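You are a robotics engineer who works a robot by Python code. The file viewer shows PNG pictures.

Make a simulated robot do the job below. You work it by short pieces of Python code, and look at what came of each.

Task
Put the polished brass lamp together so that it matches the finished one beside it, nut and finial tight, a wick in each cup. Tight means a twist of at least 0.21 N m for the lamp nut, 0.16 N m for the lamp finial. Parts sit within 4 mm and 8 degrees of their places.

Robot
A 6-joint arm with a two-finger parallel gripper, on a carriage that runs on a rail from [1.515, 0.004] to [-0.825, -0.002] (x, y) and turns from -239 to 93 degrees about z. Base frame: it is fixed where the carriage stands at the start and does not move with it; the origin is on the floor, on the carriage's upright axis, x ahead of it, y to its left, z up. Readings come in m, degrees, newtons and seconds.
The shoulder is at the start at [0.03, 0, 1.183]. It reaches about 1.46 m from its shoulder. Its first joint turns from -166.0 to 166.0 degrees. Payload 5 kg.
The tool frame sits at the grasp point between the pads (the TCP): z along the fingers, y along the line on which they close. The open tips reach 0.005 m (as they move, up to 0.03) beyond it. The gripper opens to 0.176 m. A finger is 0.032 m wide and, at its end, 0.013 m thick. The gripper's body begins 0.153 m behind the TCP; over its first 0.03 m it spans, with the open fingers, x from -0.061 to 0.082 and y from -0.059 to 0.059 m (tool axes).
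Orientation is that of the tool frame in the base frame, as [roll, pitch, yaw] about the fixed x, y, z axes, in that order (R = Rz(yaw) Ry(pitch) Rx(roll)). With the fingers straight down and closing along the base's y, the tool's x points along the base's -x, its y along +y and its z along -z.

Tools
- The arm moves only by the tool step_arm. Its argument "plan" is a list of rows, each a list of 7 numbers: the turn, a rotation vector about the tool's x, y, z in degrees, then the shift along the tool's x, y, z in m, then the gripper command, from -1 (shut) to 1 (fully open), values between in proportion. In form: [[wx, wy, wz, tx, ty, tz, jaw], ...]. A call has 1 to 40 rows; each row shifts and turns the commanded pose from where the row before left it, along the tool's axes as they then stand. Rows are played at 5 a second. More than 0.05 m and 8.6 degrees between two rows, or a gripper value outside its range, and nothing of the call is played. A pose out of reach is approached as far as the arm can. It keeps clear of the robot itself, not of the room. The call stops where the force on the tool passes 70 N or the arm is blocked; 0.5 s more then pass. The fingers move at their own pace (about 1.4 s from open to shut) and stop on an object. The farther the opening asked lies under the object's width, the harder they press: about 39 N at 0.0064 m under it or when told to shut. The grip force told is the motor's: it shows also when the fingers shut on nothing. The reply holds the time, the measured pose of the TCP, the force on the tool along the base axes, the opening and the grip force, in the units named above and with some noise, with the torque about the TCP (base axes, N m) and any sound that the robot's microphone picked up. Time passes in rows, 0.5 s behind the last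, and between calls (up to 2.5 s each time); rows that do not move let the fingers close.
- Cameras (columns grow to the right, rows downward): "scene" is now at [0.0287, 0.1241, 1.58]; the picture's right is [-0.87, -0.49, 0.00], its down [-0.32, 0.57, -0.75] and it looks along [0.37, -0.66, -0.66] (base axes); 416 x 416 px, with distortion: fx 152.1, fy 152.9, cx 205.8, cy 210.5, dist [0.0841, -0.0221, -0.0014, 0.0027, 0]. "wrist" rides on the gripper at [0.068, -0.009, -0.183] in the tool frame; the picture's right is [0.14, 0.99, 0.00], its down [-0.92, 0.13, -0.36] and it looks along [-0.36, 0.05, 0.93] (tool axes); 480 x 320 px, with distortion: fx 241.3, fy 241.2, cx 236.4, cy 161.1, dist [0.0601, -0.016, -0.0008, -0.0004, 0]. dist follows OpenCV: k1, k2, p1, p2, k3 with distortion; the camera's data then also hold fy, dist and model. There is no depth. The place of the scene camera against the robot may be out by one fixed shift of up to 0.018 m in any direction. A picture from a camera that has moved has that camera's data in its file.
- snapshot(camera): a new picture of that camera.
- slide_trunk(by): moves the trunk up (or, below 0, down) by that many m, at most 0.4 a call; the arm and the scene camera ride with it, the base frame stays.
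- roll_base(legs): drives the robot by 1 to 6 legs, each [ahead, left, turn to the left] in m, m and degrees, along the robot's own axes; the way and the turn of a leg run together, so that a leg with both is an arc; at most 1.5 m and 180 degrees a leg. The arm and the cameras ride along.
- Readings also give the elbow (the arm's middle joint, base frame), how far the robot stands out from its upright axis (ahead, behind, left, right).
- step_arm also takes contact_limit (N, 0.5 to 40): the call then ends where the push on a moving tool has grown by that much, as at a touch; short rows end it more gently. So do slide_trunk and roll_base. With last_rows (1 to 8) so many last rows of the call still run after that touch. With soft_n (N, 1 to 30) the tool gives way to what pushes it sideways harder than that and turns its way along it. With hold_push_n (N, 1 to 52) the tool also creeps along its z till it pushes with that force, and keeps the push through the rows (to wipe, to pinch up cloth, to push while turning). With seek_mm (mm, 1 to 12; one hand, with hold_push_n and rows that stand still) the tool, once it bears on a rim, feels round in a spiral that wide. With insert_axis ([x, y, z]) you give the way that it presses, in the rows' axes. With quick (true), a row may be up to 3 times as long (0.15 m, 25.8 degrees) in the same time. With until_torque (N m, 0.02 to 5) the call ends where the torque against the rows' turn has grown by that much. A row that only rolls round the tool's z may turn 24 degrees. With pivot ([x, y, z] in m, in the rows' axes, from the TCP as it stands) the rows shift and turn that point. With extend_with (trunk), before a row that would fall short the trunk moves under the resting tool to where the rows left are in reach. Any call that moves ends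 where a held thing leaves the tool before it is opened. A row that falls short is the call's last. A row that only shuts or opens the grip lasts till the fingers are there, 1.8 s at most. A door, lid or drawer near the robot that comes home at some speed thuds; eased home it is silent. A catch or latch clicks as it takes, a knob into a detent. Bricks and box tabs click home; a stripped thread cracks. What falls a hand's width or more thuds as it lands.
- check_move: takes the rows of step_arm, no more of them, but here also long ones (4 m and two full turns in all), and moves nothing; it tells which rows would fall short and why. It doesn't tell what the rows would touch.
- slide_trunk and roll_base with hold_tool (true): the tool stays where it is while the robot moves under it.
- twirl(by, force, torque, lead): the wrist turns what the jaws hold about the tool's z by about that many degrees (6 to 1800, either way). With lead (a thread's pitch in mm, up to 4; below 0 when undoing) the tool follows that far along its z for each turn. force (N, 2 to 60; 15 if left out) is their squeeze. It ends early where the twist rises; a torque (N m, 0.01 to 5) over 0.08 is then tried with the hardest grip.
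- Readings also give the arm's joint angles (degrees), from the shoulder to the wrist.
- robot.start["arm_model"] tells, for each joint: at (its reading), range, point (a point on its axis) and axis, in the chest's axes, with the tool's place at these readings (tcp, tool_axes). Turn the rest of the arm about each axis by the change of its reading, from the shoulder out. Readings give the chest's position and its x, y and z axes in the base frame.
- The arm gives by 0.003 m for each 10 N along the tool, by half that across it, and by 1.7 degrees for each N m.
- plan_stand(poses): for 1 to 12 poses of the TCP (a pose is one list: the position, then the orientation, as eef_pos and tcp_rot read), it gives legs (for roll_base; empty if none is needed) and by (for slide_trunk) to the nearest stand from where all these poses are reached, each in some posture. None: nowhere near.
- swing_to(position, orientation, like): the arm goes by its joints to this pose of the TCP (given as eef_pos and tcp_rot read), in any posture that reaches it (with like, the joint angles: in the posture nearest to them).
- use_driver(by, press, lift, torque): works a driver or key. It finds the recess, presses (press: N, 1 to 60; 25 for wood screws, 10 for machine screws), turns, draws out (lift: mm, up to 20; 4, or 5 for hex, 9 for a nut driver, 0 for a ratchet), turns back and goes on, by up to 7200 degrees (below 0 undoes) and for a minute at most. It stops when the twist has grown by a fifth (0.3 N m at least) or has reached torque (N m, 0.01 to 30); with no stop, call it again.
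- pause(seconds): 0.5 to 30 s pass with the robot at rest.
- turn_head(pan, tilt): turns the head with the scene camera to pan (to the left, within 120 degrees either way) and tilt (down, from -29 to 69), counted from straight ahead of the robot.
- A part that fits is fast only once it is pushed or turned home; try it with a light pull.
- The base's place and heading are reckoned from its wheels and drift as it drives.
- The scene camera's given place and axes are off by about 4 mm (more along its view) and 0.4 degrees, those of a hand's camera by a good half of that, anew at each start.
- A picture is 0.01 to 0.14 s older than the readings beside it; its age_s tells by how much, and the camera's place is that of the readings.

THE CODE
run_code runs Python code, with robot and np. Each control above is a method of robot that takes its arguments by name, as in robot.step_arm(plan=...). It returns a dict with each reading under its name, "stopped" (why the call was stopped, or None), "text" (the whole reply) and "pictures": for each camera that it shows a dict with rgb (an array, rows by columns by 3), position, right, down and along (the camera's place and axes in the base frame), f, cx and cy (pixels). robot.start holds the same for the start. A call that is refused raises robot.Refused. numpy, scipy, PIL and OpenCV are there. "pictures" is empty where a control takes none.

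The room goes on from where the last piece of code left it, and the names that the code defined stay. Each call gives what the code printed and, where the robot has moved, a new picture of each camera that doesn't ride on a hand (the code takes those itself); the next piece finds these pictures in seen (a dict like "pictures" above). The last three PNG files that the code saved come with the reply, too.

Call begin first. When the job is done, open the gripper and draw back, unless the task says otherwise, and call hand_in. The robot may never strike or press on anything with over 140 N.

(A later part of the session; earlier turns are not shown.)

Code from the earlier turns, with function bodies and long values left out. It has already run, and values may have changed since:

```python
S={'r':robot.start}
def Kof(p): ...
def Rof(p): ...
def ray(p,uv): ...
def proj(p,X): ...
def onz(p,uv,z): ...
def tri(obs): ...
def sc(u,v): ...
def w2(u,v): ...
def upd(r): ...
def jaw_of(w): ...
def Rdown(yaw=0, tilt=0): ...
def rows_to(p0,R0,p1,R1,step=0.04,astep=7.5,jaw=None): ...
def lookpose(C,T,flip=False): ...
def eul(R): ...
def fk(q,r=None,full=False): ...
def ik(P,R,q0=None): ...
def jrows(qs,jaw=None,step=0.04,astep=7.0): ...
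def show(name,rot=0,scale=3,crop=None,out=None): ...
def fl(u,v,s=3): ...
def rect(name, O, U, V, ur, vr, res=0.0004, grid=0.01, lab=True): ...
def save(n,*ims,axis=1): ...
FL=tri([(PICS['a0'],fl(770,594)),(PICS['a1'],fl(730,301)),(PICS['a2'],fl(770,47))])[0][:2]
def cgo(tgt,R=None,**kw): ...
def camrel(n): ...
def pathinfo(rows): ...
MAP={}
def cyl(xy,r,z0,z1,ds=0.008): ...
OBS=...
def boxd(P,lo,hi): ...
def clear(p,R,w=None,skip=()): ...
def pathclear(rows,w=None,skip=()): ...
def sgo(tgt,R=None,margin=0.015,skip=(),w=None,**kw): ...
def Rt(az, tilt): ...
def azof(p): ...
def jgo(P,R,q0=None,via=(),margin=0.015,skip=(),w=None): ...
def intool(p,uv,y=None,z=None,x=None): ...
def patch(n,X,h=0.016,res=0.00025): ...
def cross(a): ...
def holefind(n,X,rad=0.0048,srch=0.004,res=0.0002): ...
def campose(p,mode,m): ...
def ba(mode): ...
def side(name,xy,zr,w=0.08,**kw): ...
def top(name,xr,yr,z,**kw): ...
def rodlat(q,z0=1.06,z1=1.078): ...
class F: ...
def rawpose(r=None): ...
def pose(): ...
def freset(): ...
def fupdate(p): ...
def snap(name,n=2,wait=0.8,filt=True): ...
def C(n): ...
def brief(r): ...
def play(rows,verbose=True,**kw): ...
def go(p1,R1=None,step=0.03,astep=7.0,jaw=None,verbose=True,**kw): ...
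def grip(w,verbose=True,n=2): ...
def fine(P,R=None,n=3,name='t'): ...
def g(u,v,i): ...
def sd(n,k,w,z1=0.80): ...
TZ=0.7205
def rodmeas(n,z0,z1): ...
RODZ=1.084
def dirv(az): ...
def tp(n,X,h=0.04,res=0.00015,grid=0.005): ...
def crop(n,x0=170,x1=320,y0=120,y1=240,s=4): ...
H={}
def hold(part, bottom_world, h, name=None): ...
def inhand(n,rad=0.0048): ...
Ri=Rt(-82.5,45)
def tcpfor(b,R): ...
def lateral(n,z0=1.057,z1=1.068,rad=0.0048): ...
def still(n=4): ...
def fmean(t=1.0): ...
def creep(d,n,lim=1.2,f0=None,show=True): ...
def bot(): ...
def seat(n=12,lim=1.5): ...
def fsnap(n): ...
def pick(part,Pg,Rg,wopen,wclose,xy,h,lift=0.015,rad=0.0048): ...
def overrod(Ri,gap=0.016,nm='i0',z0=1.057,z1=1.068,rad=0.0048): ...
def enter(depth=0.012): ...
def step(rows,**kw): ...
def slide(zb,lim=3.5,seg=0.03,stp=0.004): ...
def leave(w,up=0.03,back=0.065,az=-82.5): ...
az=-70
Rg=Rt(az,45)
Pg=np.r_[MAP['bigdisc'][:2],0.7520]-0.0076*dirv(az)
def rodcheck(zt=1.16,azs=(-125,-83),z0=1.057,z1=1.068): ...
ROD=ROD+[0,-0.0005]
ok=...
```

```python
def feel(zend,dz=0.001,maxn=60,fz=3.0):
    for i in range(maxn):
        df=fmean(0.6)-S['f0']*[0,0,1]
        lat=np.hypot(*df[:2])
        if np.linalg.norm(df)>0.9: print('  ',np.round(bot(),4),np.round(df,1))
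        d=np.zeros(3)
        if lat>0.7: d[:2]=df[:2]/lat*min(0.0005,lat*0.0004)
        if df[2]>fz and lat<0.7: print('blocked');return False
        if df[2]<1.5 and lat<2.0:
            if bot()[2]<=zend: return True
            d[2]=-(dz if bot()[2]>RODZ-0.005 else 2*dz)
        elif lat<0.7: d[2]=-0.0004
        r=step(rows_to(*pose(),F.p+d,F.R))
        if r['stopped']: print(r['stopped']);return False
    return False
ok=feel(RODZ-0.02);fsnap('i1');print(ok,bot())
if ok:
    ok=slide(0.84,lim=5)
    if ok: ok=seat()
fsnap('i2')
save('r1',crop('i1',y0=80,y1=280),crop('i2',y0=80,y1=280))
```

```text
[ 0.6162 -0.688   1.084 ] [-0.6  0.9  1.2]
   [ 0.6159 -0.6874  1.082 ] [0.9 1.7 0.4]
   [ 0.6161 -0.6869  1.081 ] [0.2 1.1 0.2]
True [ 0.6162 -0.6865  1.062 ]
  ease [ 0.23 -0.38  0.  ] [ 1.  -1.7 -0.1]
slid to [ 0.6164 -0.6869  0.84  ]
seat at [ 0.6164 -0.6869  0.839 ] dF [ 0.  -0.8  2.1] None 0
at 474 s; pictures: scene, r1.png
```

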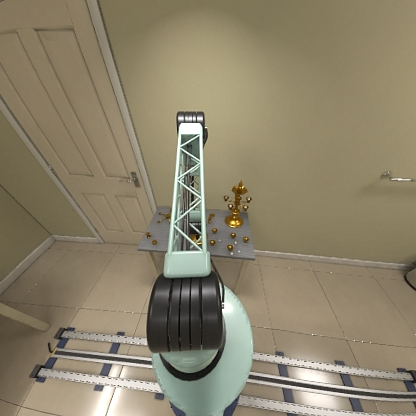

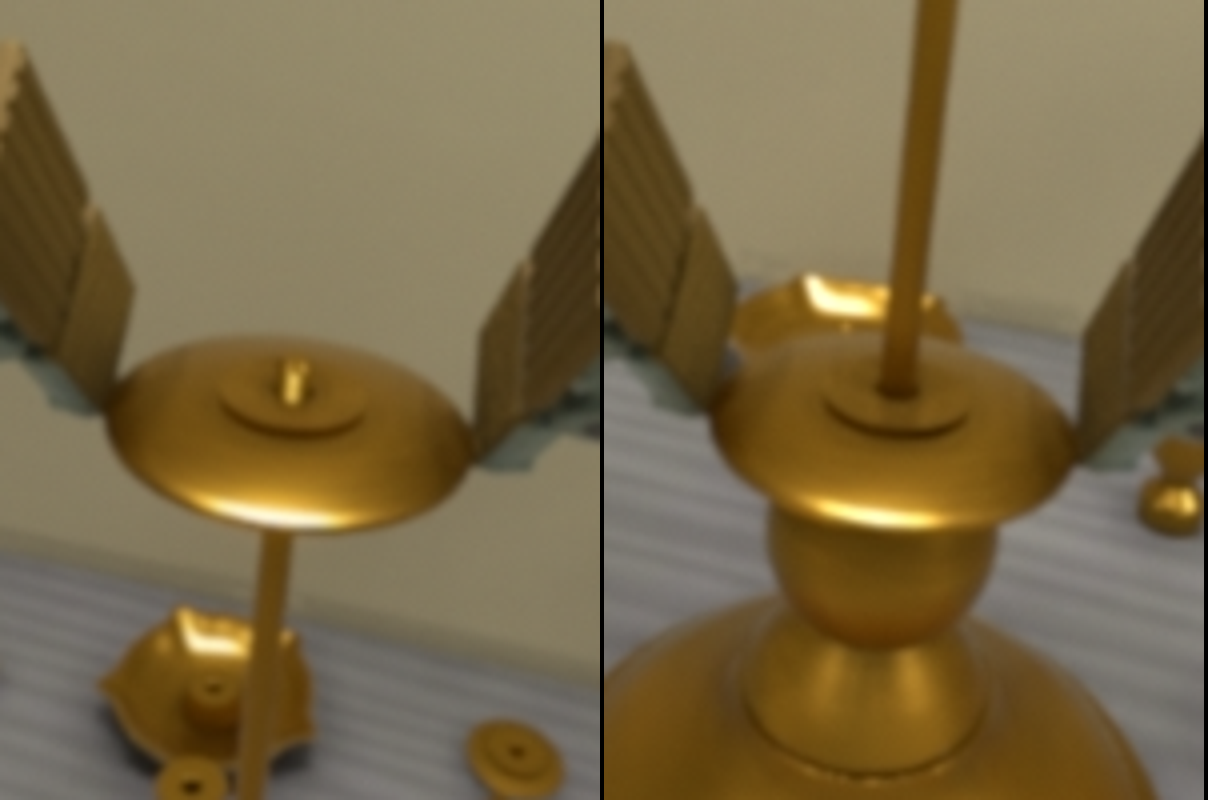

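```python
leave(0.10)
OBS['stack']=cyl(ROD,0.04,0.77,0.85)
OBS['bowl']=cyl(MAP['bowl'][:2],0.066,TZ,0.755)
sgo([0.62,-0.62,0.90],step=0.015,verbose=False)
sgo([0.80,-0.66,0.90],Rt(-95,45),step=0.02,verbose=False)
grip(0.055,verbose=False)
az=-135;Rg=Rt(az,45);Pg=np.r_[MAP['column'][:2],0.7955]-0.0085*dirv(az)
sgo([0.78,-0.74,0.88],Rg,step=0.02,astep=4,verbose=False)
sgo(Pg+[0,0,0.065],Rg,step=0.015)
fine(Pg+[0,0,0.04],Rg,name='m0');print(S['r']['joint angles'])
print((holefind(C('m0'),MAP['column'])-MAP['column'])*1000,clear(Pg,Rg))
save('r1',side('l0',ROD,(0.74,0.88),0.05,res=0.00025),side('a3',FL,(0.74,0.88),0.05,res=0.00025),side('m0',MAP['column'][:2],(0.70,0.81),0.03,res=0.0002,grid=0.005),tp('m0',MAP['column'],0.02,0.0001))
```

```text
Traceback (most recent call last):
  File "code48", line 2, in <module>
    leave(0.10)
    ~~~~~^^^^^^
  File "code43", line 7, in leave
    sgo(F.p-back*dirv(az),step=0.015,margin=0.008,verbose=False);snap('l0')
    ~~~^^^^^^^^^^^^^^^^^^^^^^^^^^^^^^^^^^^^^^^^^^^^^^^^^^^^^^^^^
  File "code18", line 40, in sgo
    return cgo(tgt,R,**kw)
  File "code13", line 12, in cgo
    if 'every' not in t: raise Exception(t)
                         ^^^^^^^^^^^^^^^^^^
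Exception: would fall short: row 1 (row 1: joint 3 at its end (1 is at the shoulder); short by 0.004 m and 0.0 degrees; no clear posture reaches the last pose from here; it does with the tool turned by [-1.0, 11.0, -11.0] degrees about the base axes; with extend_with the robot looks for a place from which the rows are in reach)
at 476 s; pictures: scene
```

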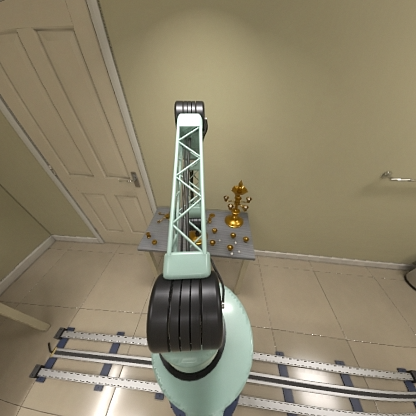

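```python
snap('l0')
OBS['stack']=cyl(ROD,0.04,0.77,0.85)
OBS['bowl']=cyl(MAP['bowl'][:2],0.066,TZ,0.755)
sgo([F.p[0],F.p[1],1.14],step=0.025,verbose=False,skip=('stack',))
sgo([0.79,-0.70,1.14],Rt(-100,45),step=0.025,verbose=False)
grip(0.055,verbose=False)
az=-135;Rg=Rt(az,45);Pg=np.r_[MAP['column'][:2],0.7955]-0.0085*dirv(az)
sgo([0.78,-0.76,0.92],Rg,step=0.025,astep=4,verbose=False)
sgo(Pg+[0,0,0.065],Rg,step=0.015)
fine(Pg+[0,0,0.04],Rg,name='m0');print(S['r']['joint angles'])
print((holefind(C('m0'),MAP['column'])-MAP['column'])*1000,clear(Pg,Rg))
save('r1',side('l0',ROD,(0.74,0.88),0.05,res=0.00025),side('a3',FL,(0.74,0.88),0.05,res=0.00025),side('m0',MAP['column'][:2],(0.70,0.81),0.03,res=0.0002,grid=0.005),tp('m0',MAP['column'],0.02,0.0001))
```

```text
t 486.6 est [ 0.6738 -0.8165  0.8605] pos [0.6745, -0.8165, 0.8598] rot [-179.5, 45.0, 45.6] F [-0.4, 1.0, 0.9] open 0.0552 gf 0.0 stop None
fine err [-0.03  0.15 -0.1 ] sd 0.38
[64.4, 69.1, 0.0, 104.1, 77.8, -43.5, -9.3]
[0.6 0.2 0. ] {'rod': (0.064, 0.058), 'base': (0.117, 0.03), 'lamp': (0.291, 0.243), 'wall': (0.227, 0.171), 'stack': (0.073, 0.022), 'bowl': (0.183, 0.012)}
at 490 s; pictures: scene, r1.png
```

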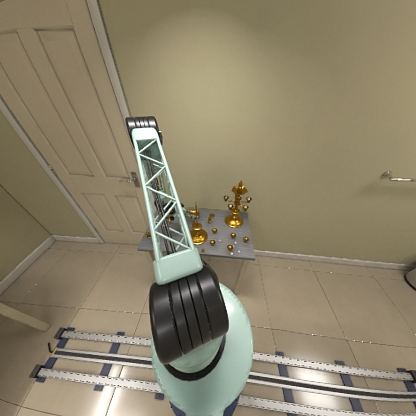

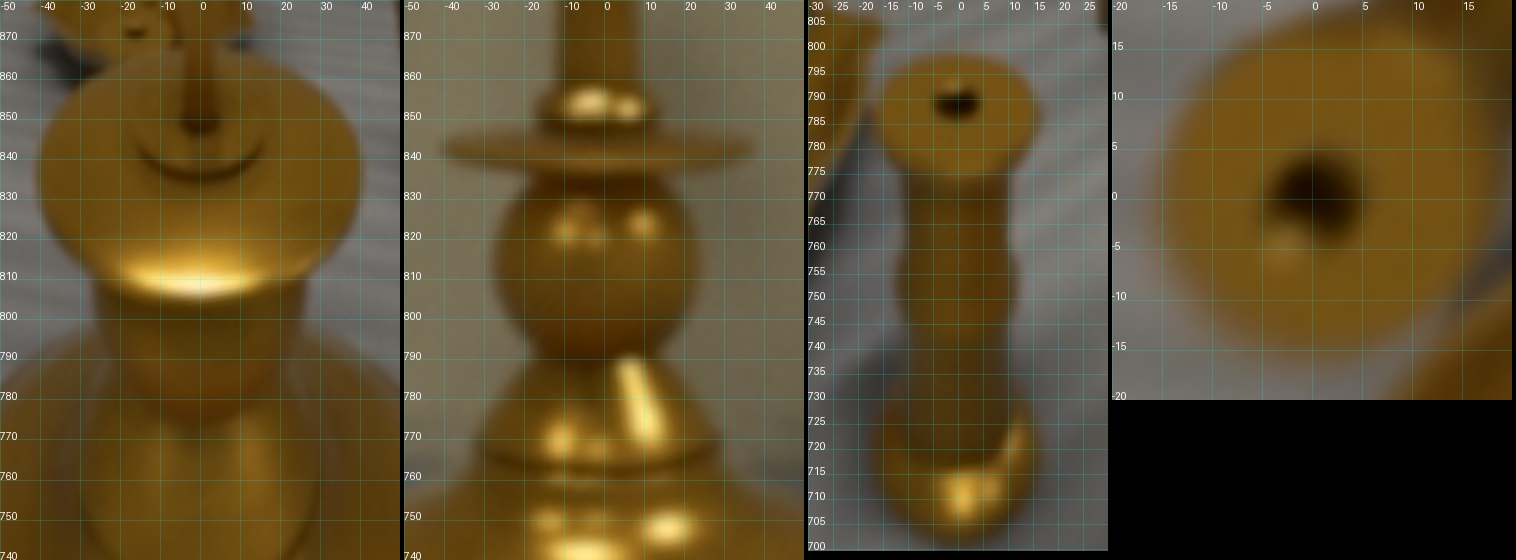

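```python
MAP['column']=MAP['column']+[0.0003,0,0]
Pg=np.r_[MAP['column'][:2],0.7955]-0.0085*dirv(az)
pick('column',Pg,Rg,0.055,0.027,MAP['column'][:2],0.069)
save('r1',crop('p0',y0=100,y1=290),crop('p2',y0=100,y1=290),side('p2',MAP['column'][:2],(0.70,0.83),0.03,res=0.0002,grid=0.005))
```

```text
fine err [ 0.    0.02 -0.22] sd 0.34
[0.0468 0.0001 0.059 ]
p0 hole off: ahead -1.70, tool y -1.13 mm
t 497.1 est [ 0.6742 -0.8164  0.7953] pos [0.6738, -0.8158, 0.7944] rot [-179.9, 44.7, 45.0] F [-0.25, 0.21, 0.18] open 0.0318 gf 22.3 stop None
p1 hole off: ahead -1.70, tool y -0.85 mm
t 500.3 est [ 0.6744 -0.8163  0.8103] pos [0.676, -0.8162, 0.8105] rot [-179.8, 44.6, 45.1] F [-0.01, -0.36, -2.05] open 0.0318 gf 22.0 stop None
p2 hole off: ahead -1.70, tool y -0.57 mm
at 500 s; pictures: scene, r1.png
```

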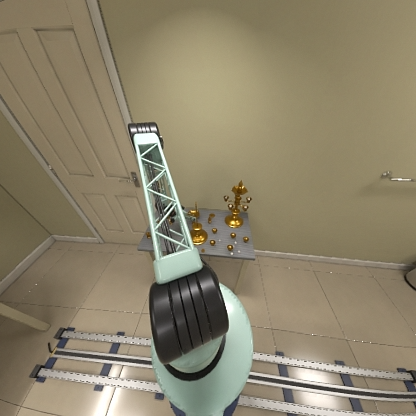

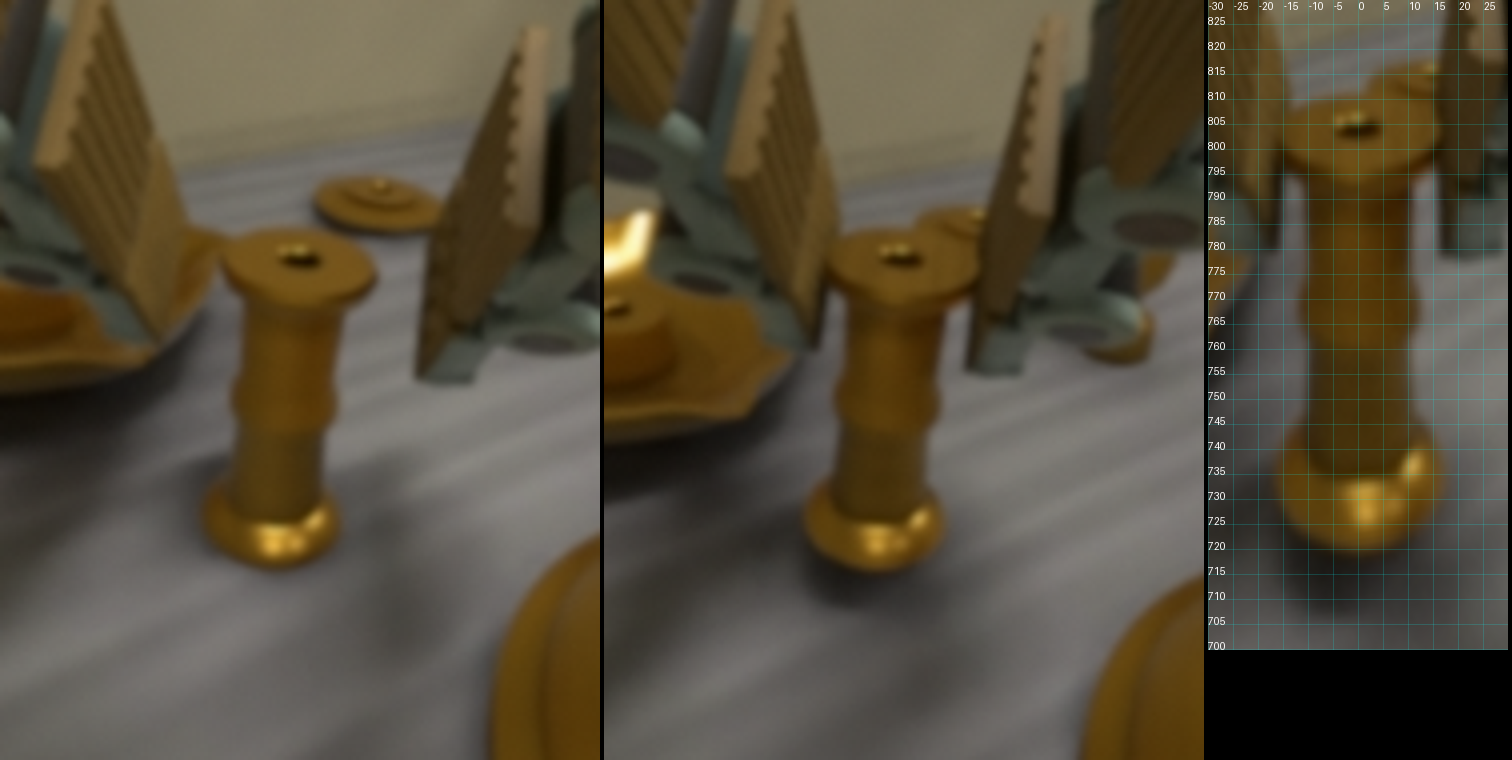

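```python
sgo(F.p+[0,0,0.06],step=0.012,verbose=False)
sgo([0.76,-0.79,0.92],step=0.015,verbose=False)
sgo([0.75,-0.75,1.20],Rt(-110,45),step=0.02,astep=3,verbose=False)
ROD=np.array([0.6161,-0.6875])
overrod(Ri,gap=0.016)
save('r1',side('i0',ROD,(1.04,1.19),0.04,res=0.00018,grid=0.005))
```

```text
fine err [ 0.16 -0.23 -0.17] sd 0.34
i0 hole off: ahead -0.82, tool y -0.09 mm
rod -0.80 (w 7.8) part 0.02
i0 hole off: ahead -0.82, tool y -0.09 mm
rod 0.05 (w 7.7) part -0.55
i0 hole off: ahead -0.82, tool y -0.09 mm
rod -0.65 (w 7.9) part -0.13
at 519 s; pictures: scene, r1.png
```

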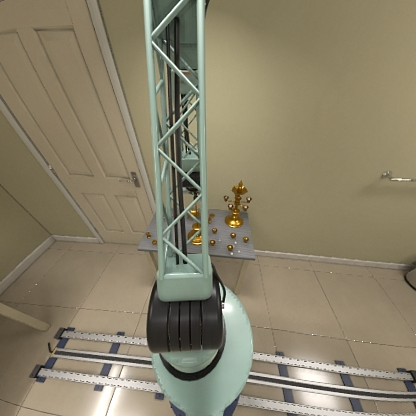

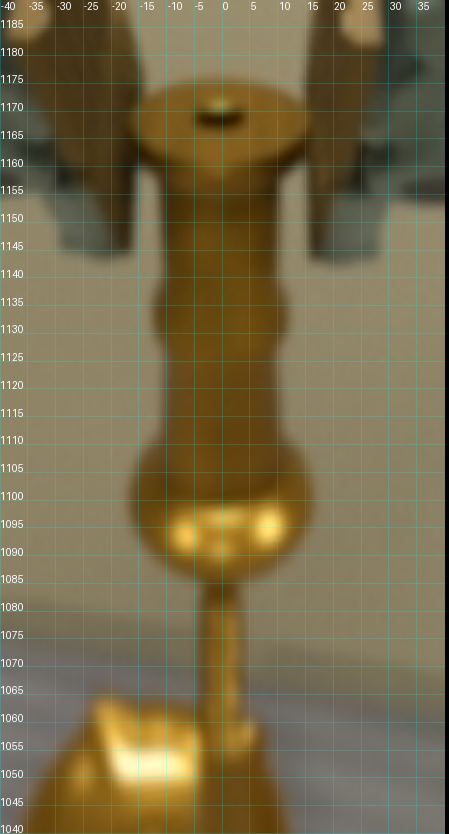

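```python
def seat(n=14,lim=None):
    W=-S['f0'][2];lim=lim or max(2.0,min(W,4.0))
    for i in range(n):
        r=step(rows_to(*pose(),F.p+[0,0,-0.001],F.R));df=fmean(0.6)-S['f0']*[0,0,1]
        if df[2]>lim or r['stopped']: break
    print('seat at',np.round(bot(),4),'dF',np.round(df,1),r['stopped'],i);return df[2]>lim
def thread(zseat,depth):
    go(F.p+[0,0,RODZ+0.004-bot()[2]],step=0.003,verbose=False);S['f0']=fmean(1.5);print('f0',S['f0'])
    ok=feel(RODZ-depth);fsnap('i1');print(ok,bot())
    if ok:
        ok=slide(zseat+0.006,lim=5)
        if ok: ok=seat()
    fsnap('i2')
    save('r1',crop('i1',y0=80,y1=290),crop('i2',y0=80,y1=290));return ok
print(thread(0.849,0.04))
```

```text
f0 [-0.08 -0.28 -2.47]
True [ 0.6167 -0.6877  1.042 ]
  ease [ 0.04 -0.52  0.  ] [ 0.2 -2.4  0.3]
bottom [ 0.6167 -0.6883  0.9904] F [-0.5, -0.4, -2.8] stopped in row 8: the force on the tool changed by
  ease [ 0.09 -0.62  0.  ] [ 0.4 -2.8 -0.4]
  ease [ 0.07 -0.54  0.  ] [ 0.3 -2.5  0.2]
bottom [ 0.6169 -0.6894  0.9169] F [0.5, -3.3, -2.9] stopped in row 5: the force on the tool changed by
  ease [ 0.04 -0.7   0.  ] [ 0.2 -3.4  0.3]
  ease [ 0.38 -0.21  0.  ] [ 1.7 -1.   0.5]
  ease [-0.09 -0.69  0.  ] [-0.4 -3.2  0.7]
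slid to [ 0.6172 -0.691   0.855 ]
seat at [ 0.6172 -0.691   0.849 ] dF [ 0.3 -0.4  4.9] None 5
True
at 582 s; pictures: scene, r1.png
```

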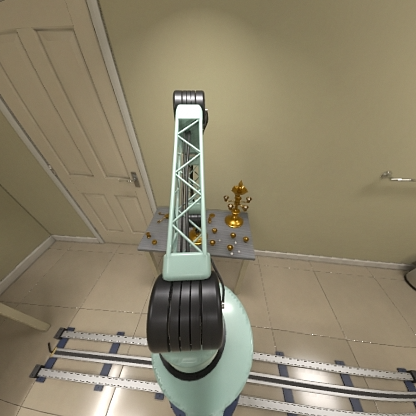

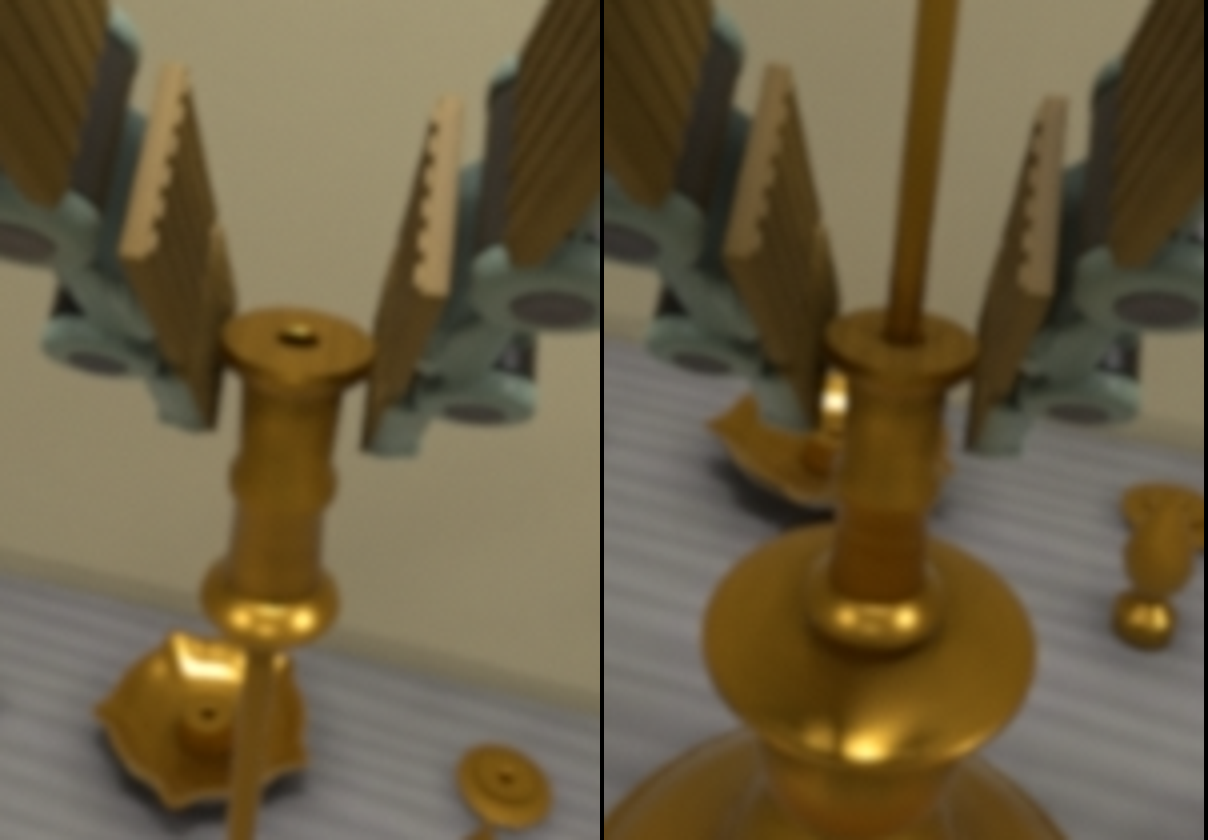

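```python
grip(0.07,verbose=False)
sgo([ROD[0],ROD[1]+0.005,1.12],step=0.025,verbose=False,skip=('stack',),margin=0.01)
grip(0.12,verbose=False)
d=rodcheck(zt=1.105,azs=(-125,-45,-83),z0=1.06,z1=1.078)
ROD=ROD+d;print(ROD)
sgo([ROD[0],ROD[1],1.16],verbose=False)
Pq=np.array([0.85,-0.80,1.10]);az=azof(Pq)
sgo([0.85,-0.80,1.16],Rt(az,45),verbose=False);sgo(Pq,Rt(az,0),verbose=False);print(S['r']['joint angles'])
sgo([0.926,-0.8885,0.84],Rt(-90,0),verbose=False)
fine([0.926,-0.8885,0.82],Rt(-90,0),name='m0')
save('r1',rect(C('m0'),[MAP['spider'][0],MAP['spider'][1],0.737],[1,0,0],[0,1,0],(-.12,.12),(-.12,.12),res=0.0003),rect(C('b0'),[FL[0],FL[1],0.972],[1,0,0],[0,1,0],(-.12,.12),(-.12,.12),res=0.0003))
print((holefind(C('m0'),MAP['spider'])-MAP['spider'])*1000)
```

```text
fine err [ 0.33 -0.08  0.12] sd 0.38
fine err [ 0.28 -0.2  -0.03] sd 0.37
fine err [0.23 0.1  0.14] sd 0.36
lat [-0.4 -0.5 -0.1] shift [0.3501 0.1147]
[ 0.6165 -0.6874]
[68.4, 47.6, 0.0, 89.2, 0.4, 43.3, -0.6]
fine err [-0.01  0.21 -0.45] sd 0.38
[-0.2  0.2  0. ]
at 623 s; pictures: scene, r1.png
```

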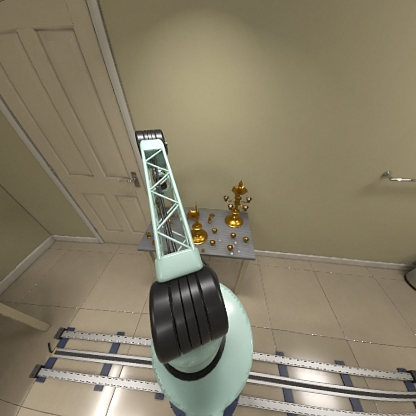

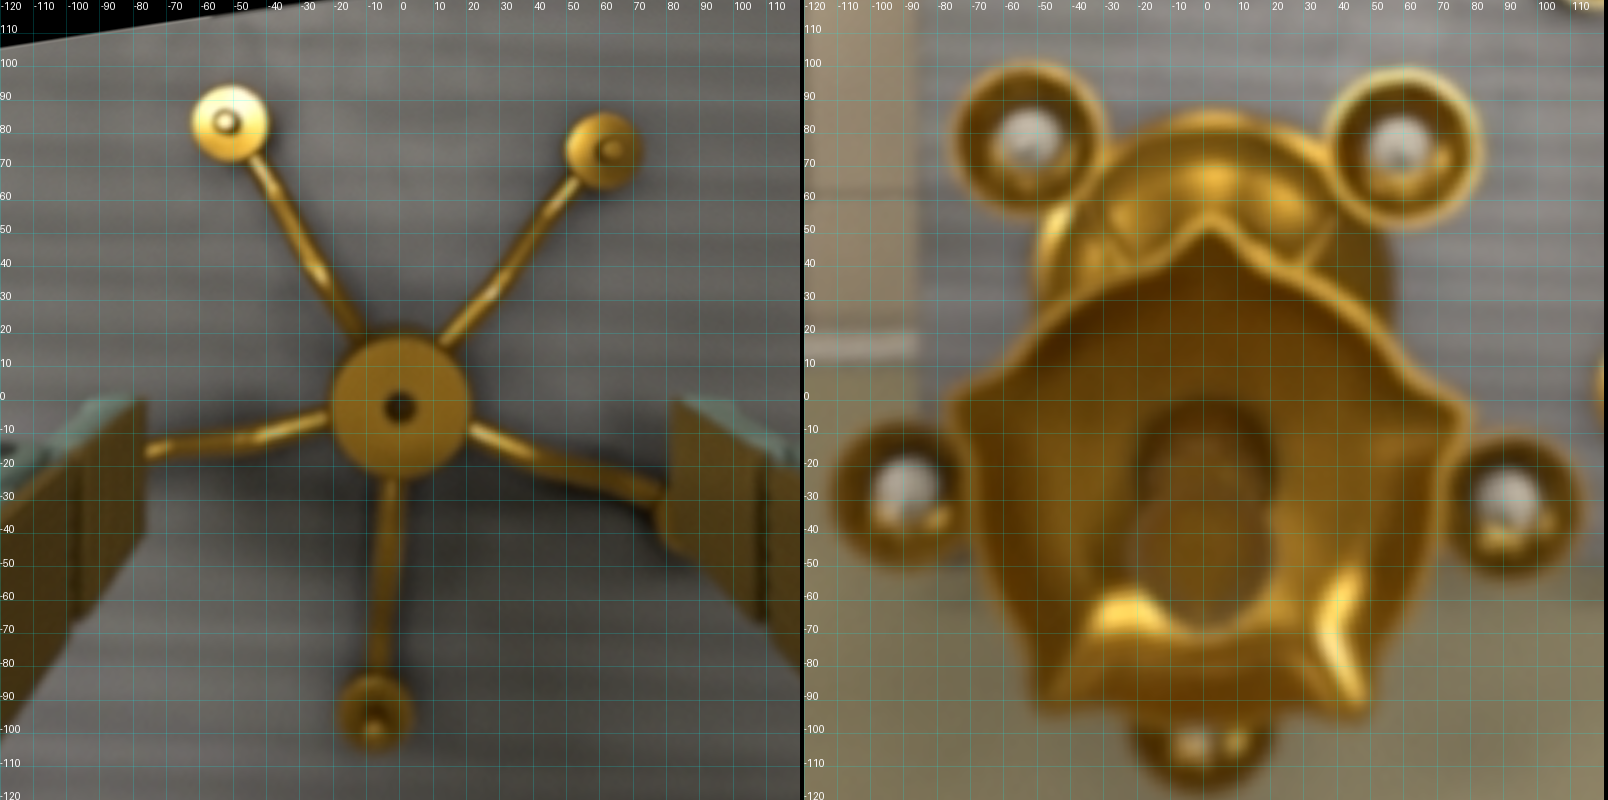

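```python
MAP['spider']=MAP['spider']+[-0.0001,0.0001,0]
Rg=Rt(-90,0);Pg=np.r_[MAP['spider'][:2],0.7400+0.029]
grip(0.056,verbose=False)
go(Pg+[0,0,0.014],Rg,step=0.008,contact_limit=3,verbose=False)
fine(Pg+[0,0,0.009],Rg,name='p0');print((holefind(C('p0'),MAP['spider'])-MAP['spider'])*1000)
H.update(b=np.array([0,0,0.029]))
go(Pg+[0,0,0.003],Rg,step=0.002,verbose=False)
creep([0,0,-0.0007],10,lim=1.0)
fsnap('p0');save('r1',crop('p0',x0=130,x1=360,y0=100,y1=260))
```

```text
fine err [ 0.12 -0.09  0.14] sd 0.33
[0.2 0.4 0. ]
bottom [ 0.9259 -0.8884  0.7423] dF [-0.9 -0.2  2. ]
at 635 s; pictures: scene, r1.png
```

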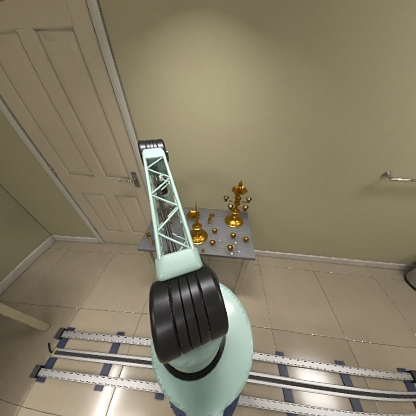

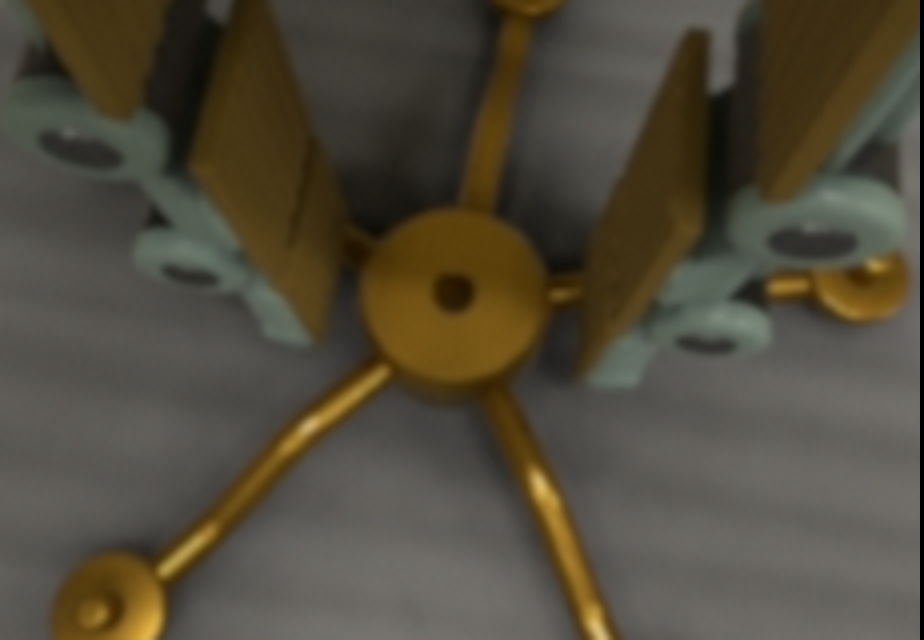

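```python
go(F.p+[0,0,0.0015],verbose=False);grip(0.047,verbose=False)
creep([0,0,-0.0006],8,lim=1.0)
go(F.p+[0,0,0.0003],verbose=False);fsnap('p0')
hold('spider',np.r_[MAP['spider'][:2],TZ],0.0256);print(H['b']);inhand('p0')
grip(0.035,n=4);fsnap('p1');inhand('p1')
go(F.p+[0,0,0.008],step=0.002,verbose=False);snap('p2');brief(S['r']);inhand('p2')
upd(robot.pause(seconds=4));snap('p3');brief(S['r']);inhand('p3')
save('r1',crop('p1',x0=130,x1=360,y0=100,y1=260,s=3),crop('p3',x0=130,x1=360,y0=100,y1=260,s=3))
```

```text
bottom [ 0.9259 -0.8884  0.7432] dF [ 0.1 -0.1 -0.3] 
bottom [ 0.9259 -0.8884  0.7426] dF [1.1 0.6 1.4] 
[-0.     -0.      0.0514]
p0 hole off: ahead -1.20, tool y 0.60 mm
t 642.2 est [ 0.9259 -0.8884  0.7719] pos [0.928, -0.8892, 0.7754] rot [-179.7, 0.1, 90.0] F [0.34, 0.33, 5.89] open 0.0345 gf 0.1 stop None
p1 hole off: ahead -2.80, tool y -1.20 mm
t 645.1 est [ 0.9263 -0.8884  0.7798] pos [0.927, -0.8887, 0.7794] rot [-179.6, 0.0, 90.0] F [-0.05, -0.1, -0.18] open 0.0345 gf 0.1 stop None
p2 hole off: ahead -2.80, tool y -0.00 mm
t 649.9 est [ 0.9263 -0.8884  0.7798] pos [0.927, -0.8886, 0.7794] rot [-179.6, 0.0, 90.0] F [-0.01, -0.04, -0.29] open 0.0345 gf 0.2 stop None
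p3 hole off: ahead -2.80, tool y -0.00 mm
at 650 s; pictures: scene, r1.png
```

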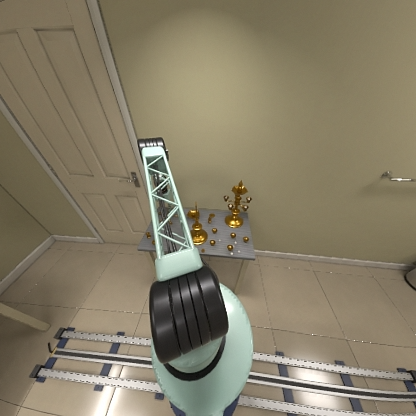

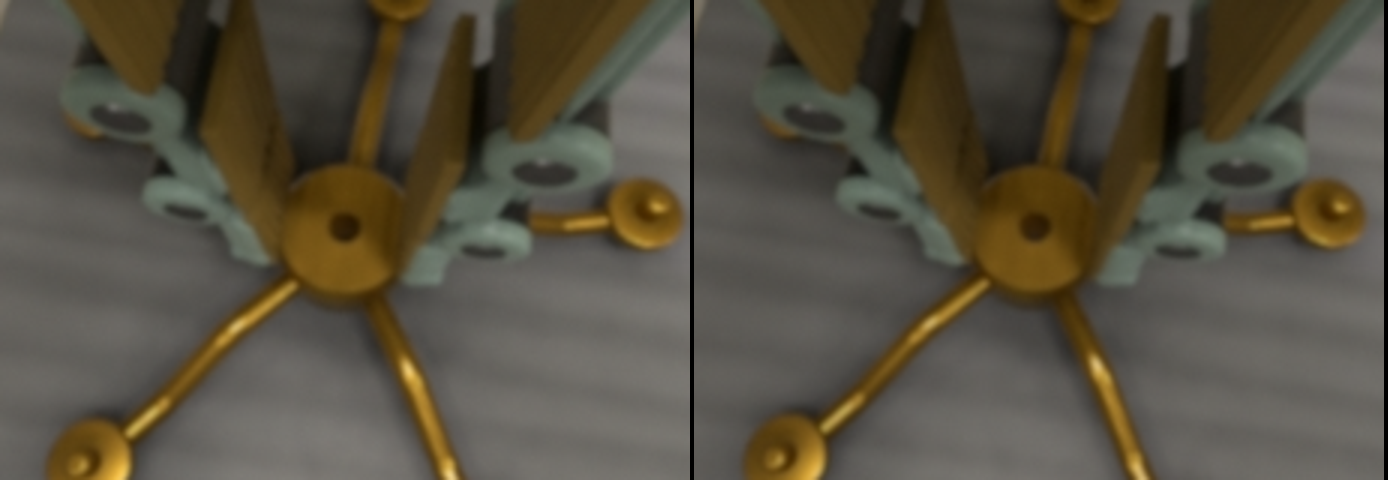

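```python
go(F.p+[0,0,0.03],step=0.01,verbose=False);grip(0.06,verbose=False)
fine([0.926,-0.8885,0.80],Rt(-90,0),name='m1')
X=holefind(C('m1'),MAP['spider']);print((X-MAP['spider'])*1000)
az=-58;th=35;Rg=Rt(az,th)
def corner(R,w): # lowest fingertip corner from the TCP, base axes
    ext=np.interp(w,[0,0.04,0.06,0.09,0.12,0.176],[0.029,0.029,0.0283,0.0258,0.021,0.004]);return R@np.array([0.016,0,ext])
Pg=np.r_[X[:2],0.7355]+0.0005*dirv(az)-corner(Rg,0.042)
sgo([0.926,-0.8885,0.85],Rt(azof(Pg),0),verbose=False);sgo(Pg+[0,0,0.08],Rt(azof(Pg),th),verbose=False,astep=4)
sgo(Pg+[0,0,0.05],Rg,verbose=False,astep=2)
fine(Pg+[0,0,0.025],Rg,name='m0');print(S['r']['joint angles'])
Y=holefind(C('m0'),X);print((Y-X)*1000,tri([(C('m0'),proj(C('m0'),Y)[0]),(C('m1'),proj(C('m1'),X)[0])]))
save('r1',rect(C('m1'),[X[0],X[1],0.737],[1,0,0],[0,1,0],(-.12,.12),(-.12,.12),res=0.0004),side('m0',X[:2],(0.70,0.78),0.07,res=0.00018,grid=0.005))
```

```text
fine err [0.07 0.06 0.2 ] sd 0.34
[-0.2  0.6  0. ]
fine err [ 0.01 -0.22 -0.45] sd 0.37
[68.1, 70.9, 0.0, 95.4, -15.6, -21.8, 6.8]
[-0.4 -0.2  0. ] (array([ 0.9256, -0.888 ,  0.7459]), [array([ 0.2, -0. ]), array([-0.2,  0.1])])
at 664 s; pictures: scene, r1.png
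```

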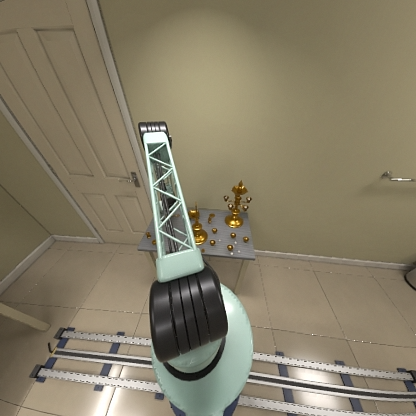

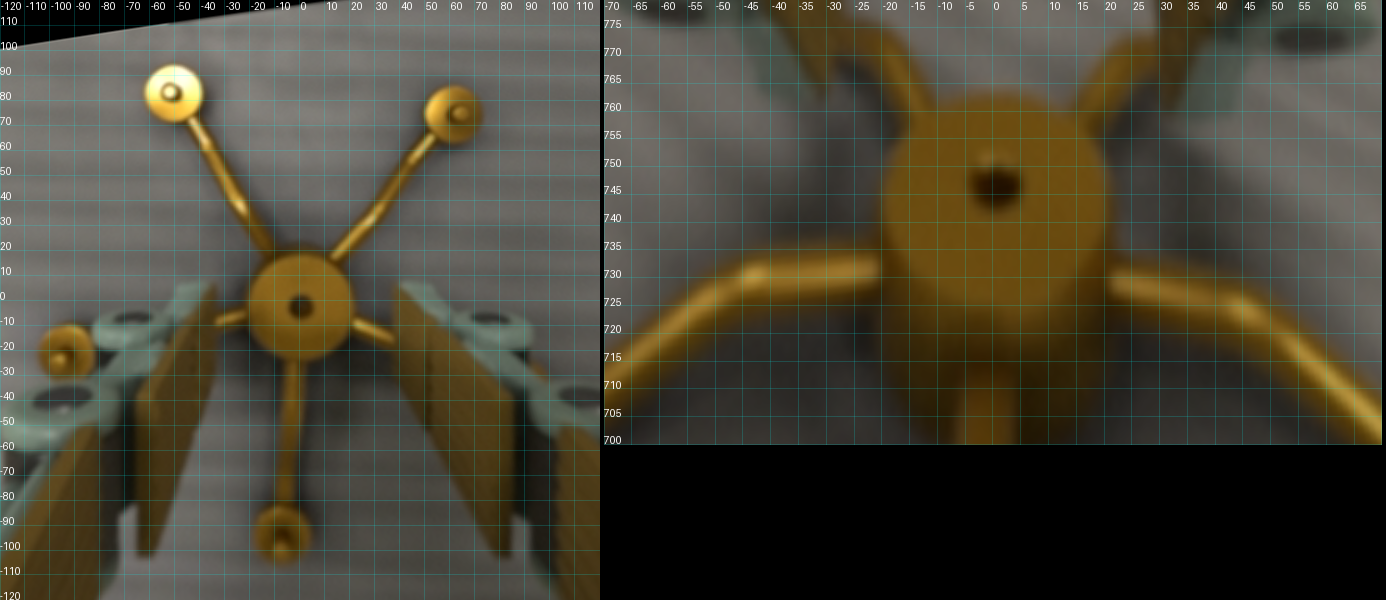

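```python
MAP['spider']=np.array([0.9257,-0.8881,0.746])
Pg=np.r_[MAP['spider'][:2],0.7345]+0.0005*dirv(az)-corner(Rg,0.042)
pick('spider',Pg,Rg,0.054,0.035,MAP['spider'][:2],0.0255,lift=0.008)
upd(robot.pause(seconds=3));snap('p3');brief(S['r']);inhand('p3')
save('r1',crop('p0',x0=110,x1=380,y0=100,y1=260,s=3),crop('p3',x0=110,x1=380,y0=100,y1=260,s=3))
```

```text
fine err [ 0.24 -0.21 -0.24] sd 0.33
[ 0.0245 -0.0001  0.0397]
p0 hole off: ahead -0.06, tool y 0.28 mm
t 671.1 est [ 0.9244 -0.8858  0.7671] pos [0.9242, -0.8867, 0.7667] rot [-179.9, 34.9, 122.1] F [-0.05, 0.16, -0.11] open 0.0431 gf 37.6 stop None
p1 hole off: ahead -0.17, tool y 0.11 mm
t 673.8 est [ 0.9242 -0.8858  0.7748] pos [0.9232, -0.886, 0.7737] rot [-179.8, 34.8, 122.1] F [0.05, 0.12, -6.81] open 0.0431 gf 38.2 stop None
p2 hole off: ahead -0.17, tool y 0.11 mm
t 677.6 est [ 0.9242 -0.8858  0.7748] pos [0.9233, -0.886, 0.7737] rot [-179.8, 34.9, 122.0] F [-0.01, 0.17, -7.1] open 0.0431 gf 38.6 stop None
p3 hole off: ahead -0.17, tool y 0.11 mm
at 678 s; pictures: scene, r1.png
```

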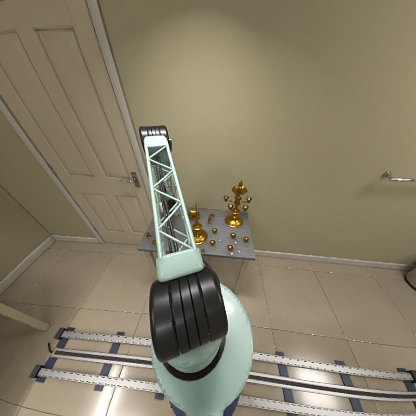

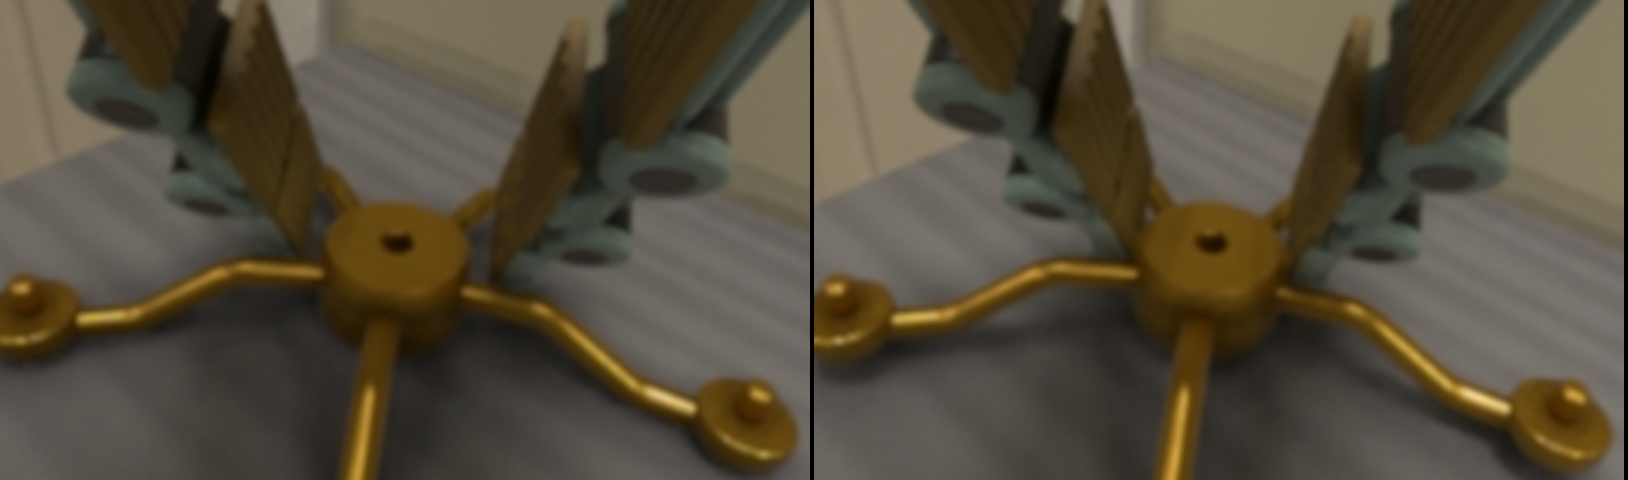

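```python
Rs=Rt(-55.5,35)
for z in(0.95,1.05,1.15): print(ik(np.array([ROD[0],ROD[1],z]),Rs,[90,45,0,130,-50,-30,20]))
print(ik(np.array([0.92,-0.88,1.16]),Rs,[68,45,0,100,-20,-10,20]),ik(np.array([0.86,-0.74,1.16]),Rs,[68,45,0,100,-20,-10,20]))
sgo(F.p+[0,0,0.10],step=0.012,verbose=False)
sgo([0.86,-0.75,0.98],step=0.015,verbose=False);print(S['r']['joint angles'])
sgo([0.80,-0.70,1.16],Rs,step=0.015,verbose=False);print(S['r']['joint angles'])
overrod(Rs,gap=0.03,z0=1.06,z1=1.075);print(S['r']['joint angles'])
save('r1',side('i0',ROD,(1.04,1.17),0.06,res=0.00018,grid=0.005))
```

```text
(array([ 92.2,  53.1,   0. , 134.2, -31.2, -41.1,  -6.6]), np.float64(0.0))
(array([ 92.2,  42.3,   0. , 135.7, -38.1, -33.5,   2.1]), np.float64(0.0))
(array([ 92.2,  31.7,   0. , 135. , -52.4, -25.4,  18.5]), np.float64(0.0))
(array([ 68.7,  42.3,   0. , 102.5, -96.6,  -7.4,  86. ]), np.float64(0.0)) (array([ 69.1,  34.6,   0. , 123.1, -32.8, -14.1,  21.1]), np.float64(0.0))
[68.7, 50.9, 0.0, 122.3, -12.2, -28.2, 2.2]
[73.4, 32.1, 0.0, 130.2, -32.9, -18.8, 17.0]
fine err [0.02 0.1  0.02] sd 0.34
i0 hole off: ahead -0.44, tool y 0.06 mm
rod -3.15 (w 12.1) part -0.15
i0 hole off: ahead -0.28, tool y -0.05 mm
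rod 0.60 (w 1.4) part -2.12
i0 hole off: ahead -0.28, tool y -0.05 mm
rod -3.00 (w 12.4) part -0.22
[92.2, 30.4, 0.0, 135.2, -54.0, -25.0, 20.3]
at 699 s; pictures: scene, r1.png
```

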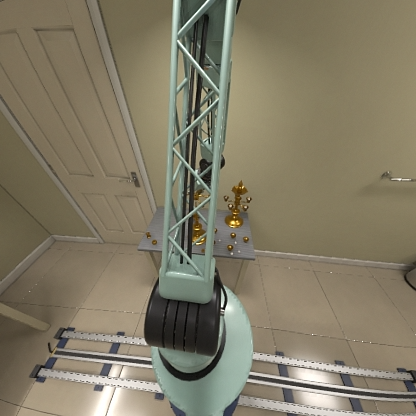

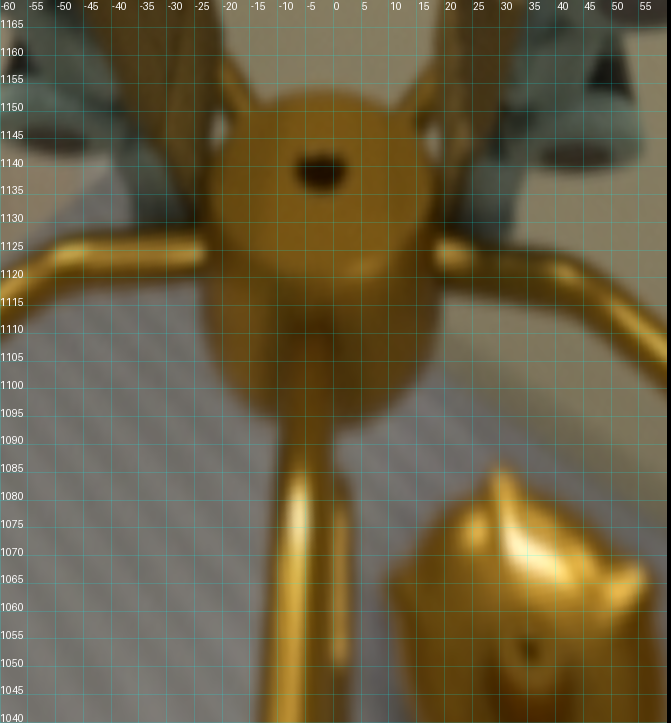

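```python
fine(tcpfor([ROD[0],ROD[1],RODZ+0.008],Rs),Rs,n=4,name='i0')
print(thread(0.918,0.03))
```

```text
fine err [-0.28 -0.25  0.21] sd 0.31
f0 [-0.04 -0.1  -6.92]
   [ 0.6161 -0.688   1.078 ] [ 1.  -0.1  0.1]
True [ 0.6165 -0.688   1.052 ]
slid to [ 0.6165 -0.688   0.924 ]
seat at [ 0.6165 -0.688   0.919 ] dF [-0.4 -0.2  7.1] None 4
True
at 751 s; pictures: scene, r1.png
```

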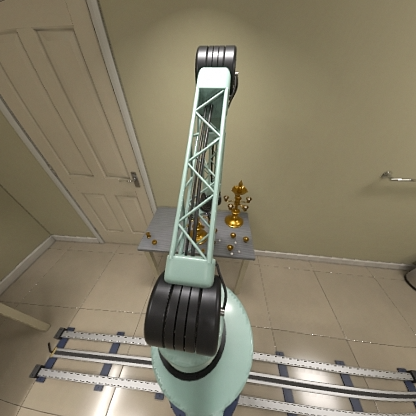

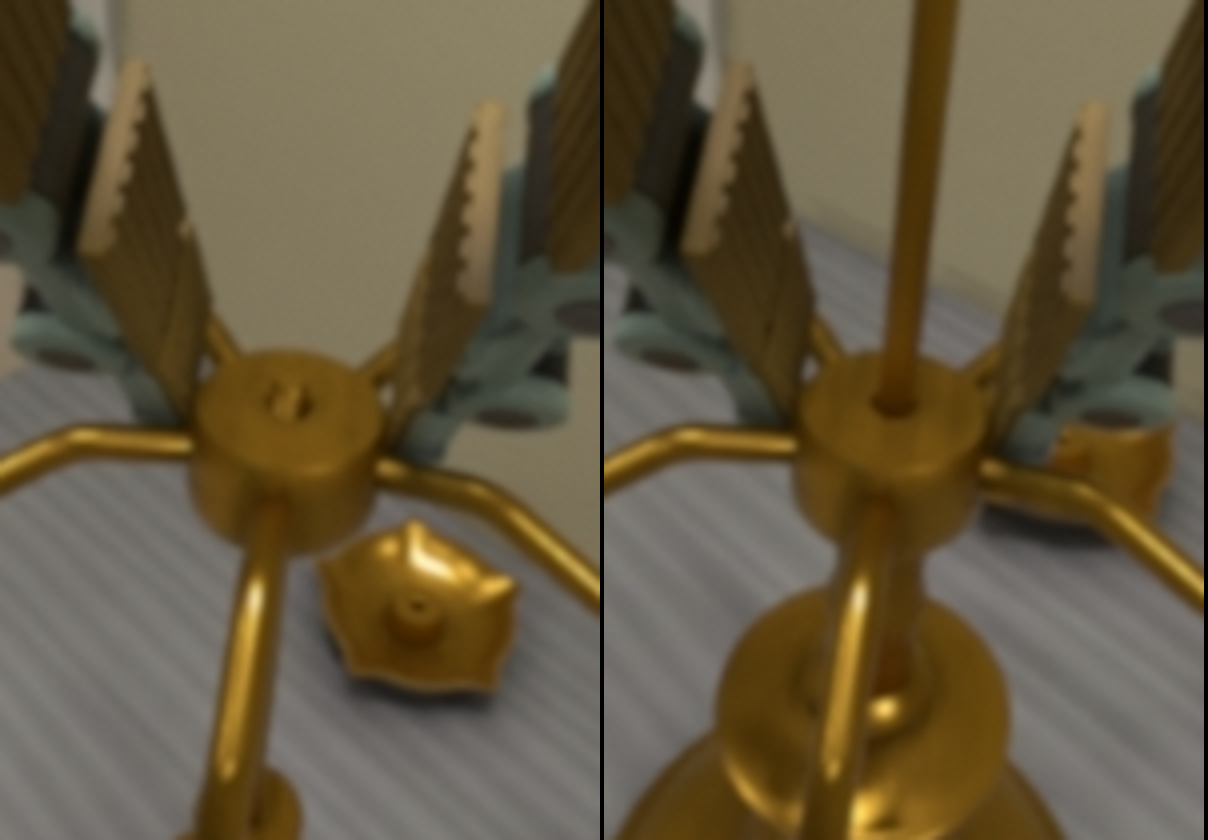

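```python
grip(0.062,verbose=False)
sgo(F.p+[0,0,0.03],step=0.008,verbose=False,skip=('stack',),margin=0.01);snap('l0')
sgo([F.p[0],F.p[1],1.14],step=0.025,verbose=False,skip=('stack',),margin=0.01)
def pegs(a0=52.5,c=None):
    c=ROD if c is None else c
    return [np.r_[c+0.098*dirv(a0+72*k)[:2],0.9355] for k in range(5)]
OBS['spider']=np.concatenate([cyl(p[:2],0.013,0.915,0.938) for p in pegs()]+[np.array([[*(ROD+t*(p[:2]-ROD)),z] for t in np.linspace(0,1,12) for z in(0.92,0.943)]) for p in pegs()])
sgo([0.86,-0.68,1.14],Rt(-60,40),verbose=False)
az=-55;Rg=Rt(az,45);Pg=np.r_[MAP['smallball'][:2],TZ+0.004]-corner(Rg,0.038)
sgo([0.93,-0.62,0.92],Rg,verbose=False)
sgo(Pg+[0,0,0.06],Rg,step=0.02,verbose=False)
fine(Pg+[0,0,0.035],Rg,name='m0');print(S['r']['joint angles'])
print((holefind(C('m0'),MAP['smallball'])-MAP['smallball'])*1000)
save('r1',side('m0',MAP['smallball'][:2],(0.70,0.77),0.03,res=0.00014,grid=0.005),tp('m0',MAP['smallball'],0.02,0.0001),rect(C('l0'),[ROD[0],ROD[1],0.9355],[1,0,0],[0,1,0],(-.12,.12),(-.12,.12),res=0.0004))
```

```text
fine err [ 0.37 -0.12  0.46] sd 0.38
[54.4, 74.4, 0.0, 130.7, 0.7, -70.1, 0.5]
[-1.4  1.   0. ]
at 766 s; pictures: scene, r1.png
```

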